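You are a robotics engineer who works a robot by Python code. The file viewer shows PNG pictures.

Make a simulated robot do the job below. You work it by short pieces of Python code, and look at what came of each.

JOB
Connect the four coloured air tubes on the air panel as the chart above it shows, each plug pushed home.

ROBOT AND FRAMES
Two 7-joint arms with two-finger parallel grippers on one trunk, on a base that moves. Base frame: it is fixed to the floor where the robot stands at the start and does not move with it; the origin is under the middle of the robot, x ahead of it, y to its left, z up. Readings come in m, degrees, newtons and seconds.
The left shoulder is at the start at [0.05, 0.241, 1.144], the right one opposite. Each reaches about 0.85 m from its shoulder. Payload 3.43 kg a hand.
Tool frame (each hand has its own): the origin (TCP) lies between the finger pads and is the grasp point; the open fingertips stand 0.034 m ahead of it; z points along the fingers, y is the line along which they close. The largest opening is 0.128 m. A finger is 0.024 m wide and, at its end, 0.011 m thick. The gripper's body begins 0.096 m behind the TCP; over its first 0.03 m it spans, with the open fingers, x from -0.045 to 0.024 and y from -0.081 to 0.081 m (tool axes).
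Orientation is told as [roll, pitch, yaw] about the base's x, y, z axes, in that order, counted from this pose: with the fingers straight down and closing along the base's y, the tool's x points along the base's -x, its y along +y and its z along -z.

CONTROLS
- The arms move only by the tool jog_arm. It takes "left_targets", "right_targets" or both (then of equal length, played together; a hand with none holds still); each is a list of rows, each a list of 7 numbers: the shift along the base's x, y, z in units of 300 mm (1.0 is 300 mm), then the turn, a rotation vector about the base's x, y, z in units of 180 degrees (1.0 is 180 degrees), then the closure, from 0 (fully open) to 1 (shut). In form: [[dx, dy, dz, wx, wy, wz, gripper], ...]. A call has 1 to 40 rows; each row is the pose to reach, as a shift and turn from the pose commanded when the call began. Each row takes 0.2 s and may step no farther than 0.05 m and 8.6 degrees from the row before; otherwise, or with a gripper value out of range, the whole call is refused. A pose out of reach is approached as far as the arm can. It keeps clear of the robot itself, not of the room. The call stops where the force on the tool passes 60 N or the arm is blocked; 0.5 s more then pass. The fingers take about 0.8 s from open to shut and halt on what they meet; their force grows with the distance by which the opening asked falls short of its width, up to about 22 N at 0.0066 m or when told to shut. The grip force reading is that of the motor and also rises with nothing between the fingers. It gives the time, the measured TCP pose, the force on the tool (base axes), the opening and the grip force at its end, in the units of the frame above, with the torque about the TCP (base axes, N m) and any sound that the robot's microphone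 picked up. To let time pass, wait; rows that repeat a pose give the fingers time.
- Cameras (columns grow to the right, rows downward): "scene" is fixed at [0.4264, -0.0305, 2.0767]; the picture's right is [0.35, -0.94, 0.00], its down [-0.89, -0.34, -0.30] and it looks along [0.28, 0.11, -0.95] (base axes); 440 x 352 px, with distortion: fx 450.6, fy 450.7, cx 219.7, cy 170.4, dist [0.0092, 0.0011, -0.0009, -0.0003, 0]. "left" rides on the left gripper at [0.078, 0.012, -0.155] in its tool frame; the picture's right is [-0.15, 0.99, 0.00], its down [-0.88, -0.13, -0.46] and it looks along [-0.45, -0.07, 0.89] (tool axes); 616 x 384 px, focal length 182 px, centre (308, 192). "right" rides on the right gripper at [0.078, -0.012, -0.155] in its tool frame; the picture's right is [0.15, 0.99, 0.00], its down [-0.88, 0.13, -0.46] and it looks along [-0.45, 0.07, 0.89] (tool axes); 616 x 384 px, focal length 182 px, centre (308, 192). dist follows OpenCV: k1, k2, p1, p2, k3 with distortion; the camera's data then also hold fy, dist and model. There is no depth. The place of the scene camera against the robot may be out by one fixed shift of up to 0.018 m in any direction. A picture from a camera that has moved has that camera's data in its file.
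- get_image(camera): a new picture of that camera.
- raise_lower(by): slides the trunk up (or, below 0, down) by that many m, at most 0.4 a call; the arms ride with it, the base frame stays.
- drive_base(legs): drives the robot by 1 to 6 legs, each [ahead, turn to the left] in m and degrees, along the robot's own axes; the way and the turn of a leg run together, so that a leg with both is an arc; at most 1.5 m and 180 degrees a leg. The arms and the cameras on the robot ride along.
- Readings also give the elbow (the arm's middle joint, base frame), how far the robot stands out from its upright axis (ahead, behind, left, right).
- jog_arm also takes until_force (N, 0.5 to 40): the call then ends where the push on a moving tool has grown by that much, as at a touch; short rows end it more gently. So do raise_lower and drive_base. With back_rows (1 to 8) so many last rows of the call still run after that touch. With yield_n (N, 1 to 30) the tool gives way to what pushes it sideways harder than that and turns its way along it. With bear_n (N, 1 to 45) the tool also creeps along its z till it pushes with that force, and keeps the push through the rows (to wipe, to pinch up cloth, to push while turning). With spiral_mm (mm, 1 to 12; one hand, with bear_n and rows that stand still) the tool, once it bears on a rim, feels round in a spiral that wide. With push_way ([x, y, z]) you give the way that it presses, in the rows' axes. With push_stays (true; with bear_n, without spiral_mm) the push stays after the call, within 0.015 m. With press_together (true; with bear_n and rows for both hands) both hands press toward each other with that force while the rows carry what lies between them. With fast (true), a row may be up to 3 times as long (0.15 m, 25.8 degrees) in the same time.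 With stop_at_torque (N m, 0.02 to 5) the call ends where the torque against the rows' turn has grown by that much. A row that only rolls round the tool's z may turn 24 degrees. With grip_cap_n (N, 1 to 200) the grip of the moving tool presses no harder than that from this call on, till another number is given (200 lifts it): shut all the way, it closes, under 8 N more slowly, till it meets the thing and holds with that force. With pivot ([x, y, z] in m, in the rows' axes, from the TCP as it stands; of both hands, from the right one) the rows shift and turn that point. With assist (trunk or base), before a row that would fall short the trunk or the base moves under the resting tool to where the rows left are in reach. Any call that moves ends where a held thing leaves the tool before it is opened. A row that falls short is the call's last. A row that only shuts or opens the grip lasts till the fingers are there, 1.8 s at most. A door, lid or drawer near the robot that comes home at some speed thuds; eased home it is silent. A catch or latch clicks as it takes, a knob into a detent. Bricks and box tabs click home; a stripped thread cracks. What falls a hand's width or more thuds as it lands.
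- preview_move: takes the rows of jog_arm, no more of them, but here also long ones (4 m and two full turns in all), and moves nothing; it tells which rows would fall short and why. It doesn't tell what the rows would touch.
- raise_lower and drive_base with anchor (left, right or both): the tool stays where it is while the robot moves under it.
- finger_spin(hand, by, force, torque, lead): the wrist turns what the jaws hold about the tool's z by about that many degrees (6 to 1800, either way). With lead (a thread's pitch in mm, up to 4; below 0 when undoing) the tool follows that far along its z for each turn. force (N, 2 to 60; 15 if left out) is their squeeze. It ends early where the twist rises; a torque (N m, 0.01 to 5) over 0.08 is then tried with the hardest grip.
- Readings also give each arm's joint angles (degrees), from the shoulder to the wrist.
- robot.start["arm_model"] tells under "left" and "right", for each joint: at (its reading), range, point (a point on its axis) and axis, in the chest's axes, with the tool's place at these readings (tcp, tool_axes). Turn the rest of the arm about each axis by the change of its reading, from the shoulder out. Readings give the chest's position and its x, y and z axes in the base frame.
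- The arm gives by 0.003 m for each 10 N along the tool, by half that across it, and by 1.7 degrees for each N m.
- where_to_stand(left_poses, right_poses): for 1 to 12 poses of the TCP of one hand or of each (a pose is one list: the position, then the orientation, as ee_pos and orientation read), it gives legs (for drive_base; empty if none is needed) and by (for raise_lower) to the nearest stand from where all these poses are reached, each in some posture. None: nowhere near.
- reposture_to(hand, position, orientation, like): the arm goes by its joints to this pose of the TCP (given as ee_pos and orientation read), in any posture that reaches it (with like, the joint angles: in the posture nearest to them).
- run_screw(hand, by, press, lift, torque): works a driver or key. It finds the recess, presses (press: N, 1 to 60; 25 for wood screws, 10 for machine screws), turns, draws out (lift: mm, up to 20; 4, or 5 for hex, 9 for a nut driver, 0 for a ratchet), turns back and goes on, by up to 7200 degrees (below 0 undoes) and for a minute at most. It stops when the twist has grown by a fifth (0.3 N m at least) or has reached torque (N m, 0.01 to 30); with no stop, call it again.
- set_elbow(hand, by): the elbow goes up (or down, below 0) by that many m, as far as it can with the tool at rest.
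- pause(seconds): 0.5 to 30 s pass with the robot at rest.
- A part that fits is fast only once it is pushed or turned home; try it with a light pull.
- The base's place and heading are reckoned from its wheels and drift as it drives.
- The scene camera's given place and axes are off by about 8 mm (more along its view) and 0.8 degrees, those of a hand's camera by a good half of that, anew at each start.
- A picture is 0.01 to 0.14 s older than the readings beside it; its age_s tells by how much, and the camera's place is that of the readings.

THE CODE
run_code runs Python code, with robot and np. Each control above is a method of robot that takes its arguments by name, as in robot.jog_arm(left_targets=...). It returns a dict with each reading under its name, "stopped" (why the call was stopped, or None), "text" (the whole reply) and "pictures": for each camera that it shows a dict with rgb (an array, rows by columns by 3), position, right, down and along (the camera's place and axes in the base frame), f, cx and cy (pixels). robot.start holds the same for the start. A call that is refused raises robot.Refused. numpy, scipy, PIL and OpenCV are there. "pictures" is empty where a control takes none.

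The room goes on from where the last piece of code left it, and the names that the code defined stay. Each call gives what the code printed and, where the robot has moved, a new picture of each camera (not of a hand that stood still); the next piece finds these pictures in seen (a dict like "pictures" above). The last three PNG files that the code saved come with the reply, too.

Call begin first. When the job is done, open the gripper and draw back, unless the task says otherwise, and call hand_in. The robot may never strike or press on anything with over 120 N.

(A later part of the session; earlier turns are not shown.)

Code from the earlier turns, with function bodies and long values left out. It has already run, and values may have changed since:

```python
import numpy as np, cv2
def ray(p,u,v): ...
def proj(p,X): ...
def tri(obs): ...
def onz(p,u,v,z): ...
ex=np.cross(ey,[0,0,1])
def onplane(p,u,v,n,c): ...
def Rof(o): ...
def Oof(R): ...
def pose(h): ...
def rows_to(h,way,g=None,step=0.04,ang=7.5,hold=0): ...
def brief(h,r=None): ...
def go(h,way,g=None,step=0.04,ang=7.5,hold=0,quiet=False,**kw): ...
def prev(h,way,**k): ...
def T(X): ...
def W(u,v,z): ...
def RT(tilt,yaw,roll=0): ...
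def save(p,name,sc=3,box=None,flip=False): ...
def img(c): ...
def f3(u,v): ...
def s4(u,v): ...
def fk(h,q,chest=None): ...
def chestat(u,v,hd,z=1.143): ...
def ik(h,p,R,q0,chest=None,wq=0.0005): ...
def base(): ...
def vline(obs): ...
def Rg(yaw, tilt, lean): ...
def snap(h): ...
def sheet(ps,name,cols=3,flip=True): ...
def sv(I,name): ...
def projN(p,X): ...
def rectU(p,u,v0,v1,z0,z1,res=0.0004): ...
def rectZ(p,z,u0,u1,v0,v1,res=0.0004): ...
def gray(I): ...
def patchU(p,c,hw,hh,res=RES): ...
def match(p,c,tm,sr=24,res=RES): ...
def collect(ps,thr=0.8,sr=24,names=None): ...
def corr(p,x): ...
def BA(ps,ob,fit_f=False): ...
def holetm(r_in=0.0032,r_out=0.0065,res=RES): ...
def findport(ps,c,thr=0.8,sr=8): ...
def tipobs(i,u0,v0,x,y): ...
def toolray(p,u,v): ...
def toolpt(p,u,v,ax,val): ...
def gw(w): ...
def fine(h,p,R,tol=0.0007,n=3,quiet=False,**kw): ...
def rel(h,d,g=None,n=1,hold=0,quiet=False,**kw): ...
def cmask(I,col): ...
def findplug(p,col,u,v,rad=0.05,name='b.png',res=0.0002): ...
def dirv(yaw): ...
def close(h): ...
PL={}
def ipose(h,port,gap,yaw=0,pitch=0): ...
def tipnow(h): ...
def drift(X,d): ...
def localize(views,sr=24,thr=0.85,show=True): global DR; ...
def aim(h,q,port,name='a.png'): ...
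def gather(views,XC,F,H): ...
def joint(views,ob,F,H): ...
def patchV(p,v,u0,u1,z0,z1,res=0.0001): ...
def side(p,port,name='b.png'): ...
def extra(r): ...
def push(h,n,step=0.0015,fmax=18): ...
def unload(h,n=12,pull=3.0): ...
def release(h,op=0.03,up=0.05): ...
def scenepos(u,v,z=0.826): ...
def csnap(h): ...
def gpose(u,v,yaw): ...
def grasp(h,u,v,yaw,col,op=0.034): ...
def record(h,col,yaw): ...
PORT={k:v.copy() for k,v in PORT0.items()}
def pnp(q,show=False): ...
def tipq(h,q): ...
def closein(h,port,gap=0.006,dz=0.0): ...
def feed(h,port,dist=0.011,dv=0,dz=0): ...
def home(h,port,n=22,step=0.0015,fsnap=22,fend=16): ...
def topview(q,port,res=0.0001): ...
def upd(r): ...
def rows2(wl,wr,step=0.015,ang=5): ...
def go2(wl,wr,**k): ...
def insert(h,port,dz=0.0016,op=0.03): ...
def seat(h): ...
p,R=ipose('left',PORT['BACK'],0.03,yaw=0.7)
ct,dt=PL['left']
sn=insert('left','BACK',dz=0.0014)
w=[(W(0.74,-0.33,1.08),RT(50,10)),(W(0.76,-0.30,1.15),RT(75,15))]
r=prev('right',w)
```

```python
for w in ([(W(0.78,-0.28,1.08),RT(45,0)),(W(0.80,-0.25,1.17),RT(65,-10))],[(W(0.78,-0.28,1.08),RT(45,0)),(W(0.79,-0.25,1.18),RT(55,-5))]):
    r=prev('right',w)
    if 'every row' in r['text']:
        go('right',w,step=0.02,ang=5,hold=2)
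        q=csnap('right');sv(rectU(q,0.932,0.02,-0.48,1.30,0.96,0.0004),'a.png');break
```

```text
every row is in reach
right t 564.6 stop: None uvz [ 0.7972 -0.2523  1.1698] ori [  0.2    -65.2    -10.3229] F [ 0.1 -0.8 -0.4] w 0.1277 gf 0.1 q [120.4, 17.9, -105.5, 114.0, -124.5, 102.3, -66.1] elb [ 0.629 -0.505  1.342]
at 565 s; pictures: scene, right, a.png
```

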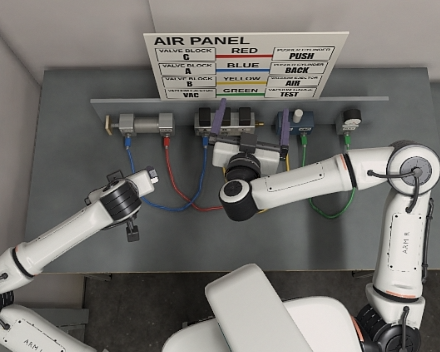

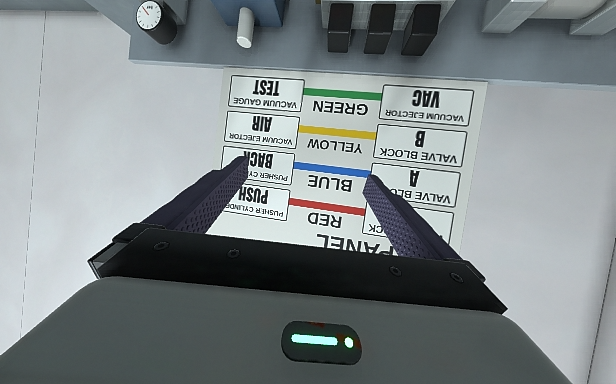

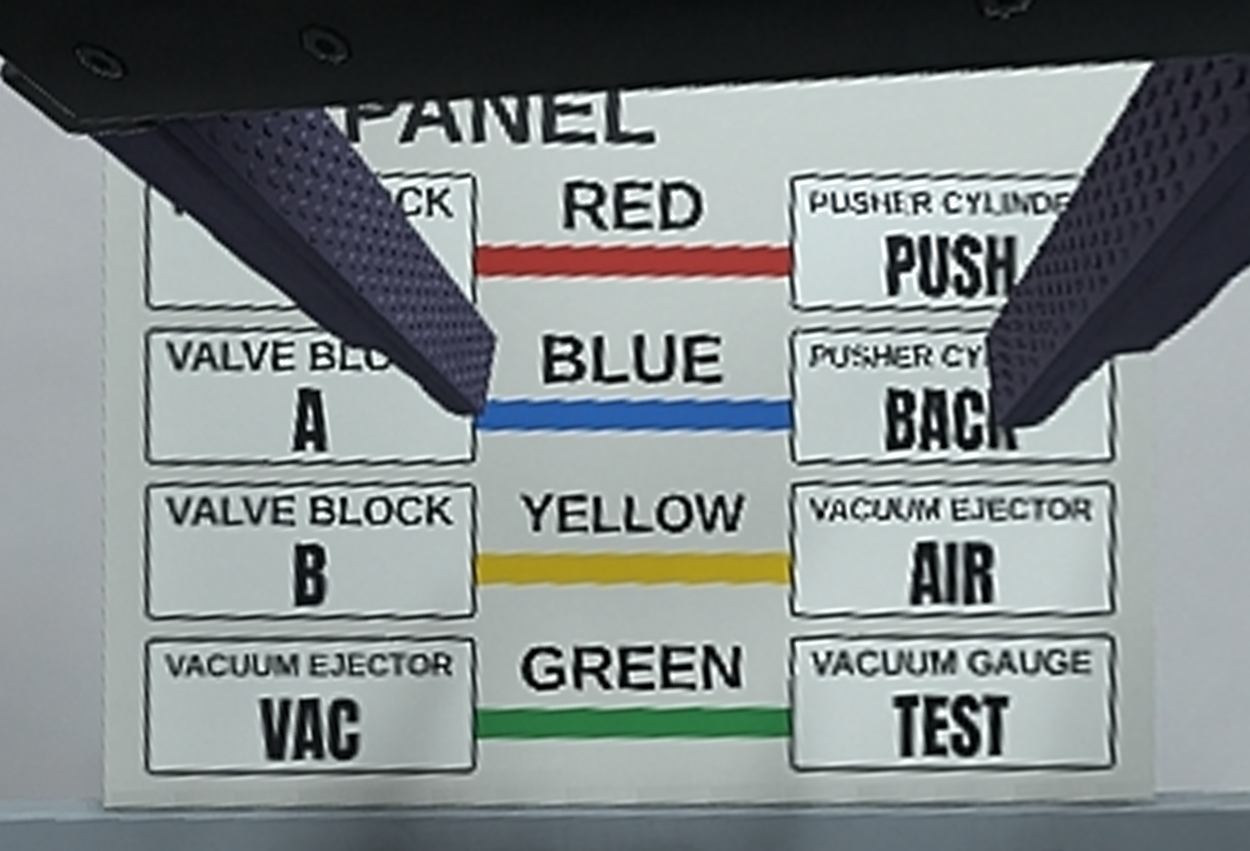

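```python
w=[(W(0.76,-0.32,1.08),RT(40,-5)),(W(0.75,-0.43,0.99),RT(20,0))]
r=prev('right',w)
if 'every row' in r['text']: go('right',w,step=0.02,ang=5,hold=2)
r=upd(robot.pause(seconds=3));print(extra(r))
qa=pnp(csnap('right'));qb=pnp(csnap('left'))
sv(np.vstack([np.hstack([topview(qb,k,0.0001) for k in ('BACK','A','B','C')]),np.hstack([topview(qa,k,0.0001) for k in ('PUSH','AIR','VAC','TEST')])]),'b.png')
wr=[(W(0.66,-0.50,1.07),RT(15,-25))];wl=[(W(0.63,0.02,1.08),RT(20,35))]
for h,w in (('right',wr),('left',wl)):
    r=prev(h,w)
    if 'every row' in r['text']: go(h,w,step=0.02,hold=1)
r=upd(robot.drive_base(legs=[[-0.15,0]]));print(extra(r),base());brief('left',r);brief('right',r)
sv(cv2.resize(img('scene')['rgb'],None,fx=4,fy=4,interpolation=cv2.INTER_CUBIC),'a.png')
```

```text
every row is in reach
right t 567.8 stop: None uvz [ 0.7502 -0.4295  0.9907] ori [ -0.2    -19.9      0.2771] F [-0.3 -0.2  0. ] w 0.1277 gf 0.0 q [107.1, 62.1, -105.9, 124.3, -103.2, 80.0, -103.7] elb [ 0.569 -0.713  1.238]
[]
every row is in reach
right t 572.7 stop: None uvz [ 0.6599 -0.4984  1.0691] ori [  0.3    -15.3    -25.2229] F [ 0.5 -0.2  0.8] w 0.1277 gf 0.0 q [119.9, 74.3, -98.2, 135.5, -84.9, 100.9, -82.0] elb [ 0.513 -0.751  1.243]
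every row is in reach
left t 573.9 stop: None uvz [0.6296 0.02   1.0787] ori [  0.1    -19.6     35.3771] F [-0.3 -0.5 -0.5] w 0.1277 gf 0.0 q [105.0, 45.1, -85.6, 120.9, -92.8, 100.1, -83.5] elb [0.42  0.232 1.257]
[] (array([ 0.1057, -0.3034]), np.float64(13.3))
left t 575.7 stop: None uvz [ 0.4811 -0.0122  1.0794] ori [  0.1    -19.6     35.3771] F [-0.9  0.1 -0.2] w 0.1277 gf 0.1 q [105.0, 45.2, -85.6, 120.9, -92.8, 100.1, -83.7] elb [0.271 0.198 1.258]
right t 575.7 stop: None uvz [ 0.5132 -0.5319  1.0694] ori [  0.1    -15.     -25.2229] F [-0.2 -0.9 -0.1] w 0.1277 gf 0.0 q [119.8, 74.2, -98.2, 135.2, -84.7, 101.0, -82.3] elb [ 0.365 -0.785  1.243]
at 576 s; pictures: scene, right, left, b.png, a.png
```

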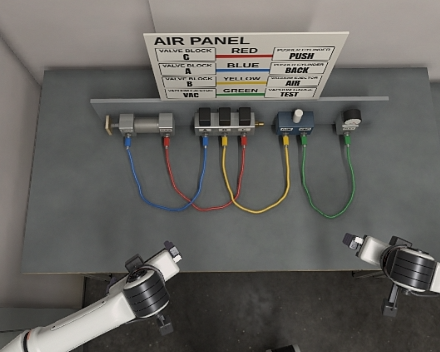

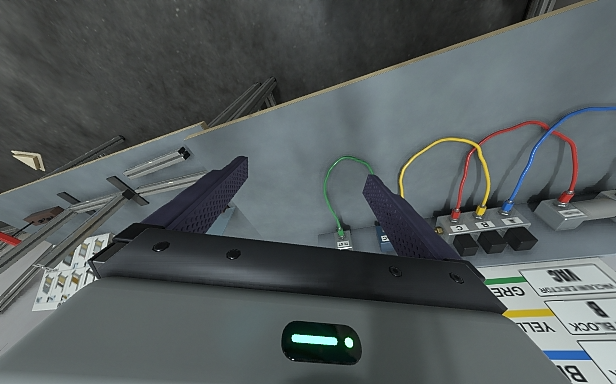

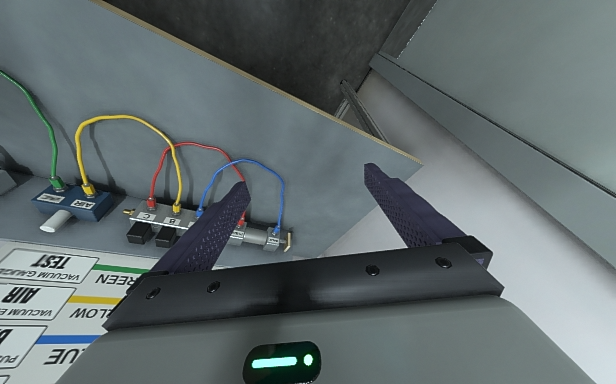

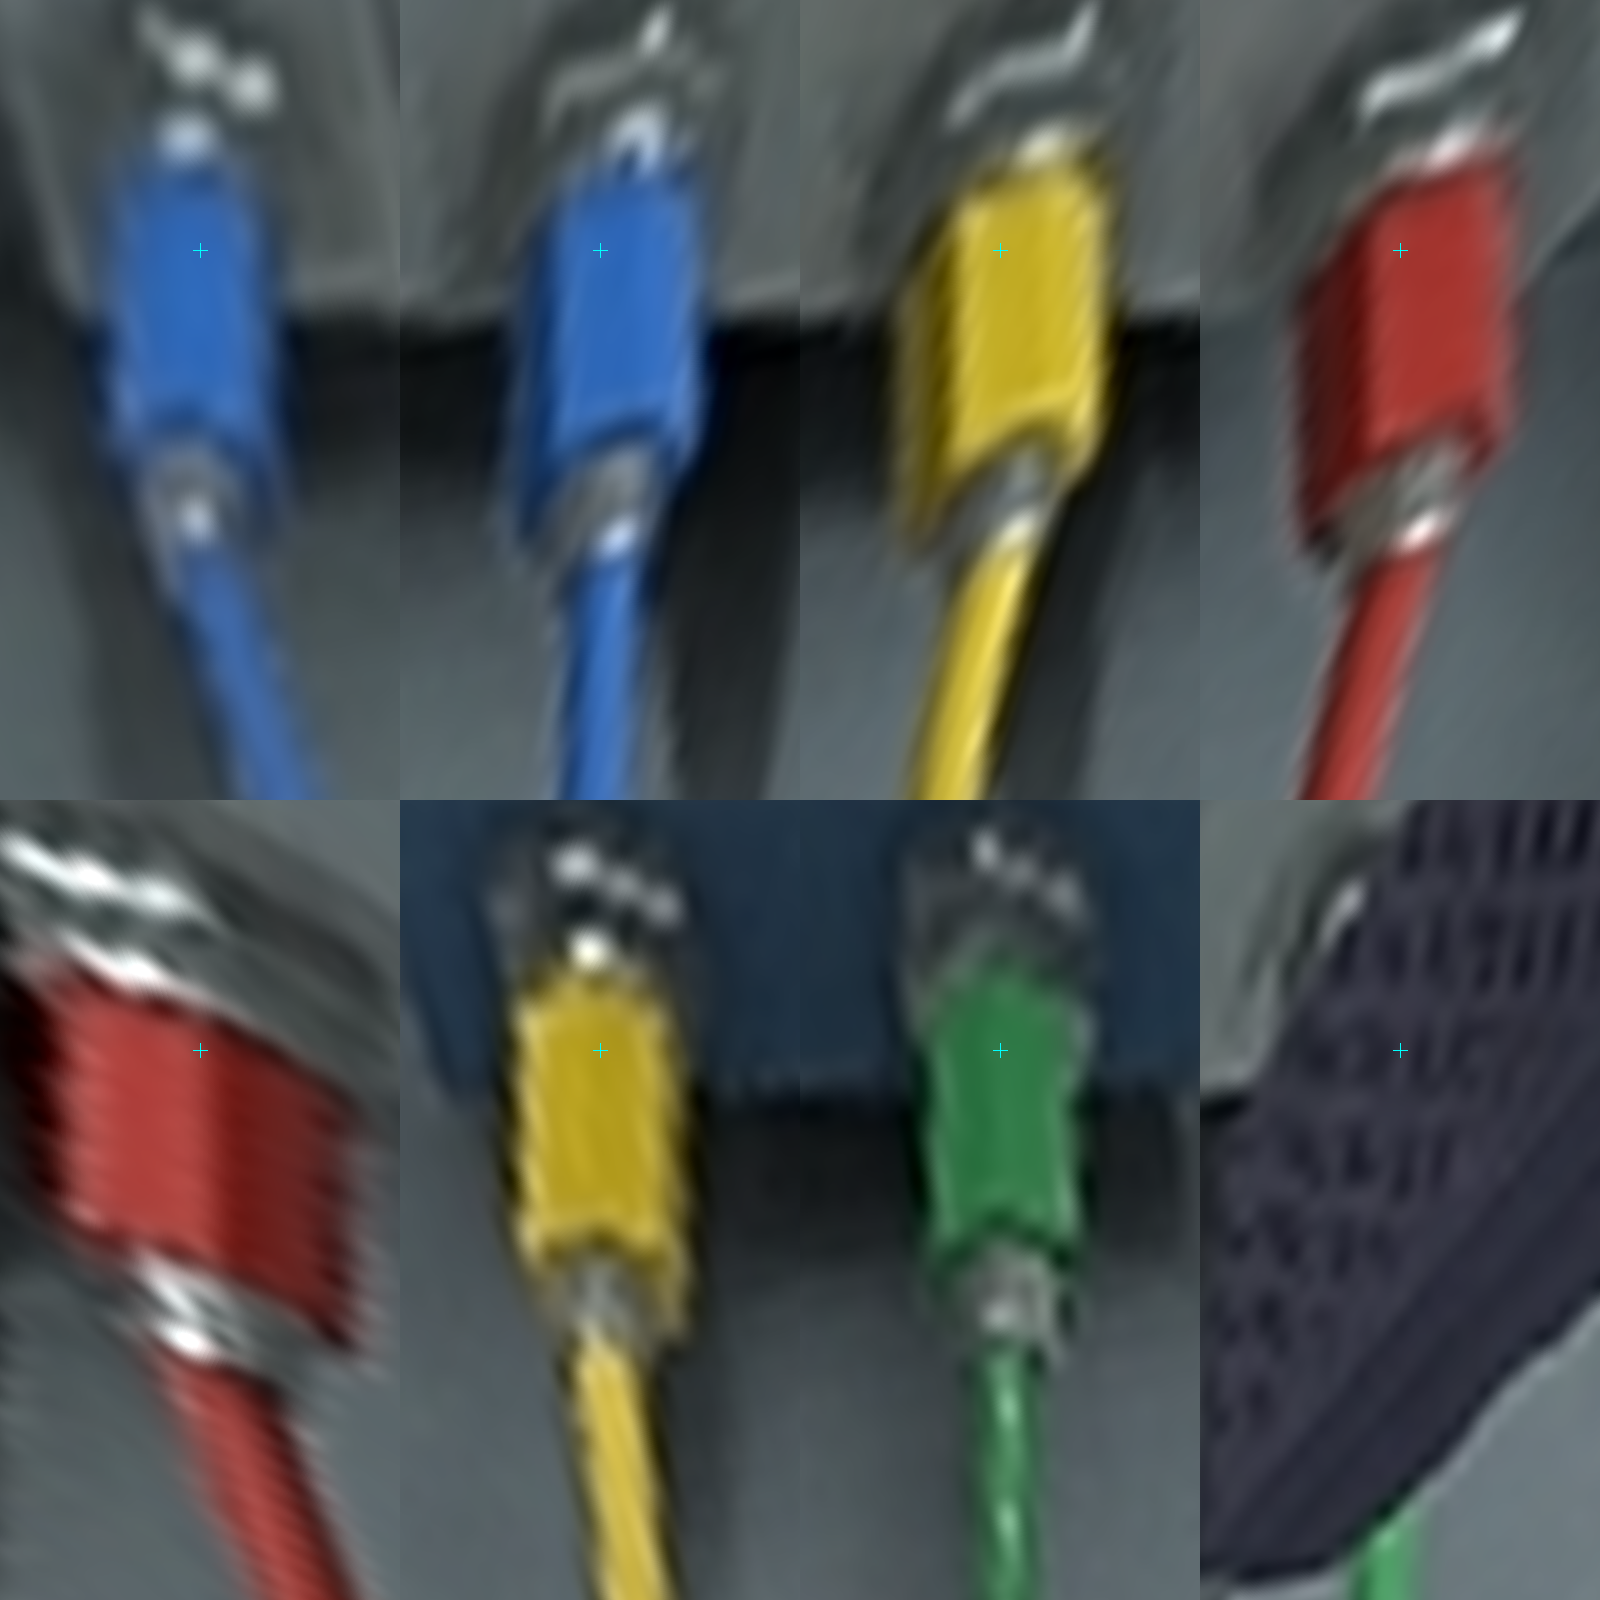

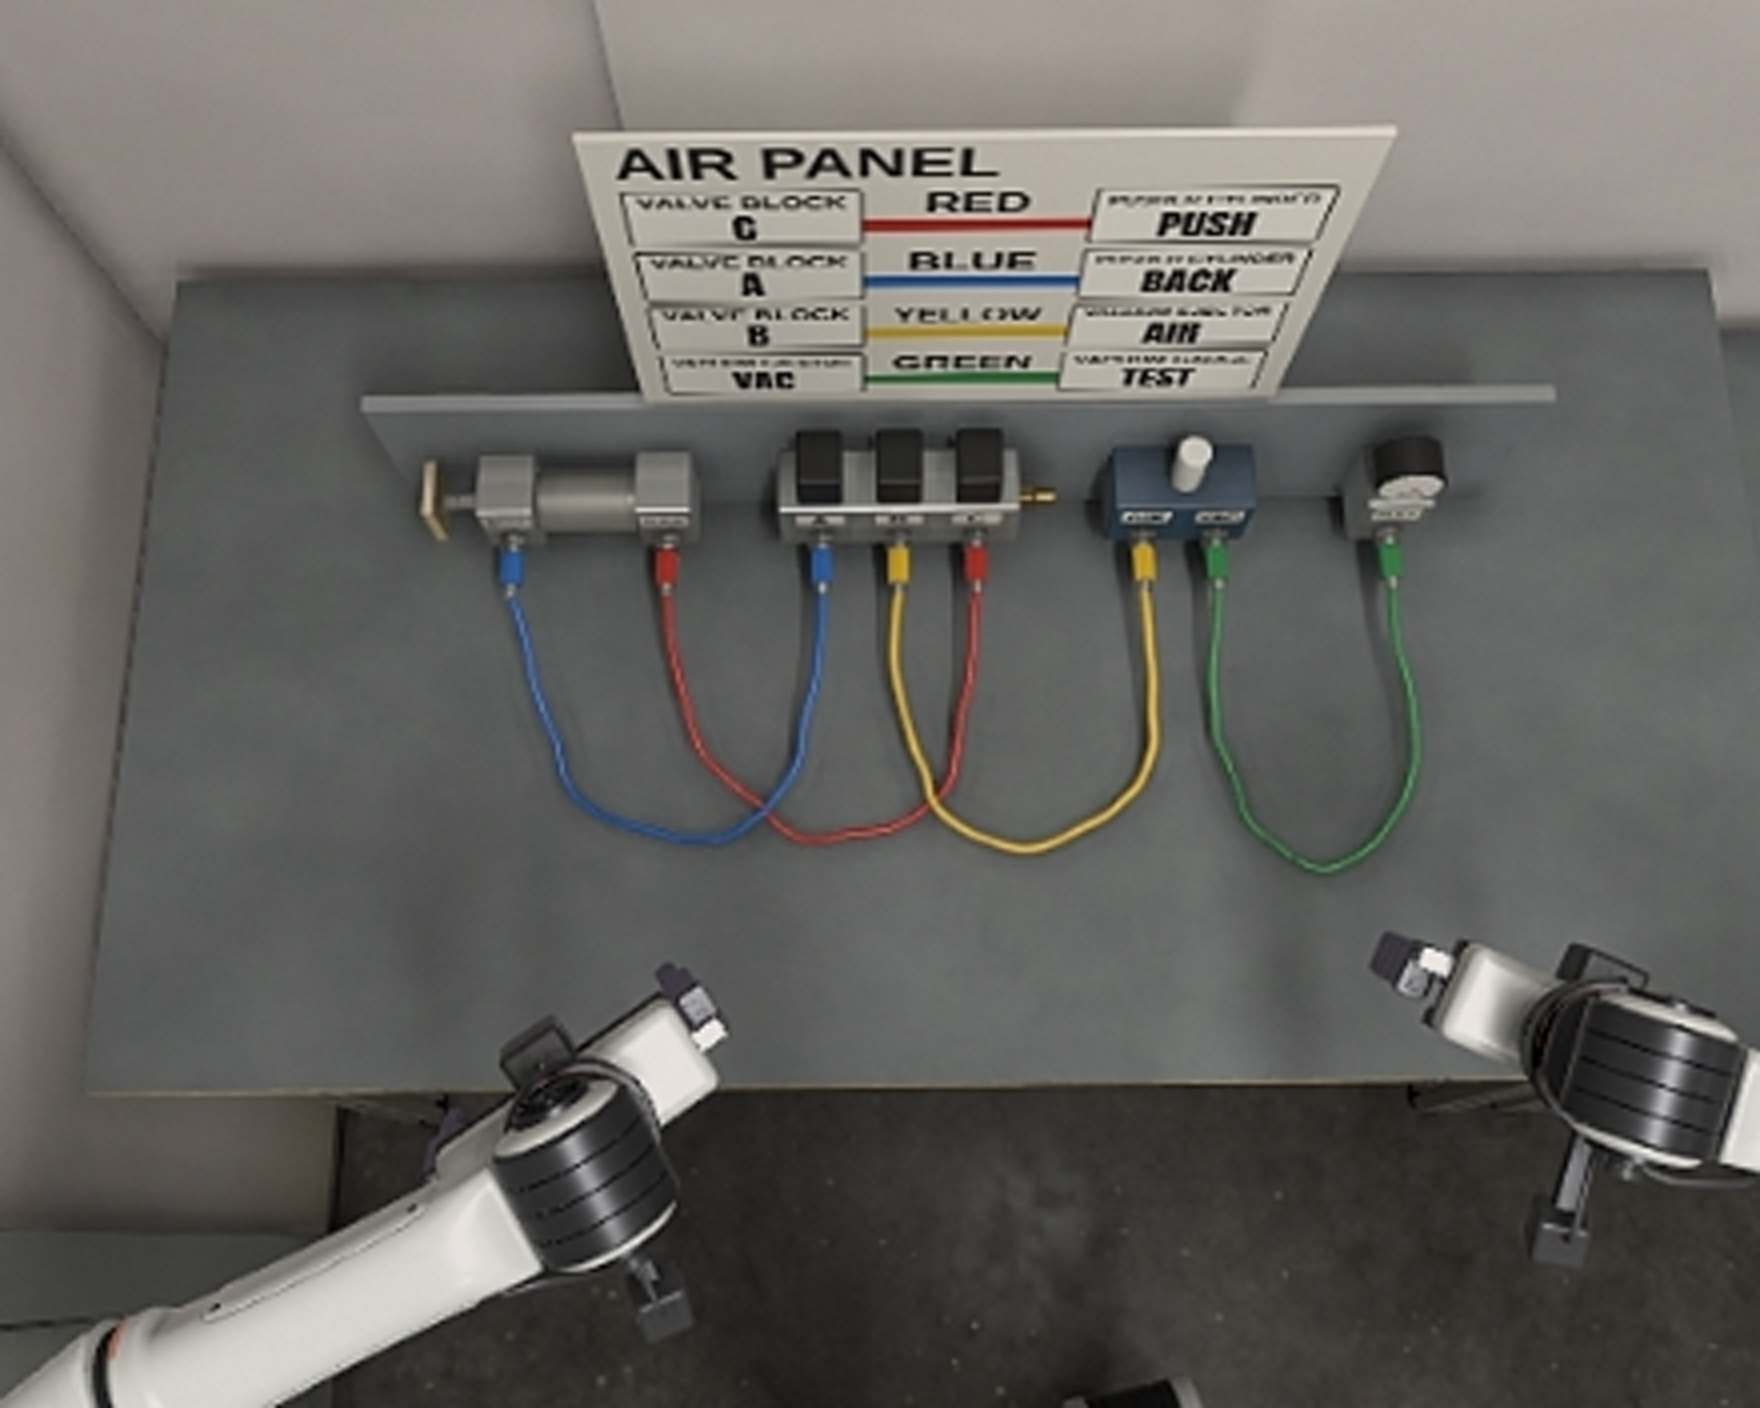

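Request:
hand_in()

```text
Handed in.
```

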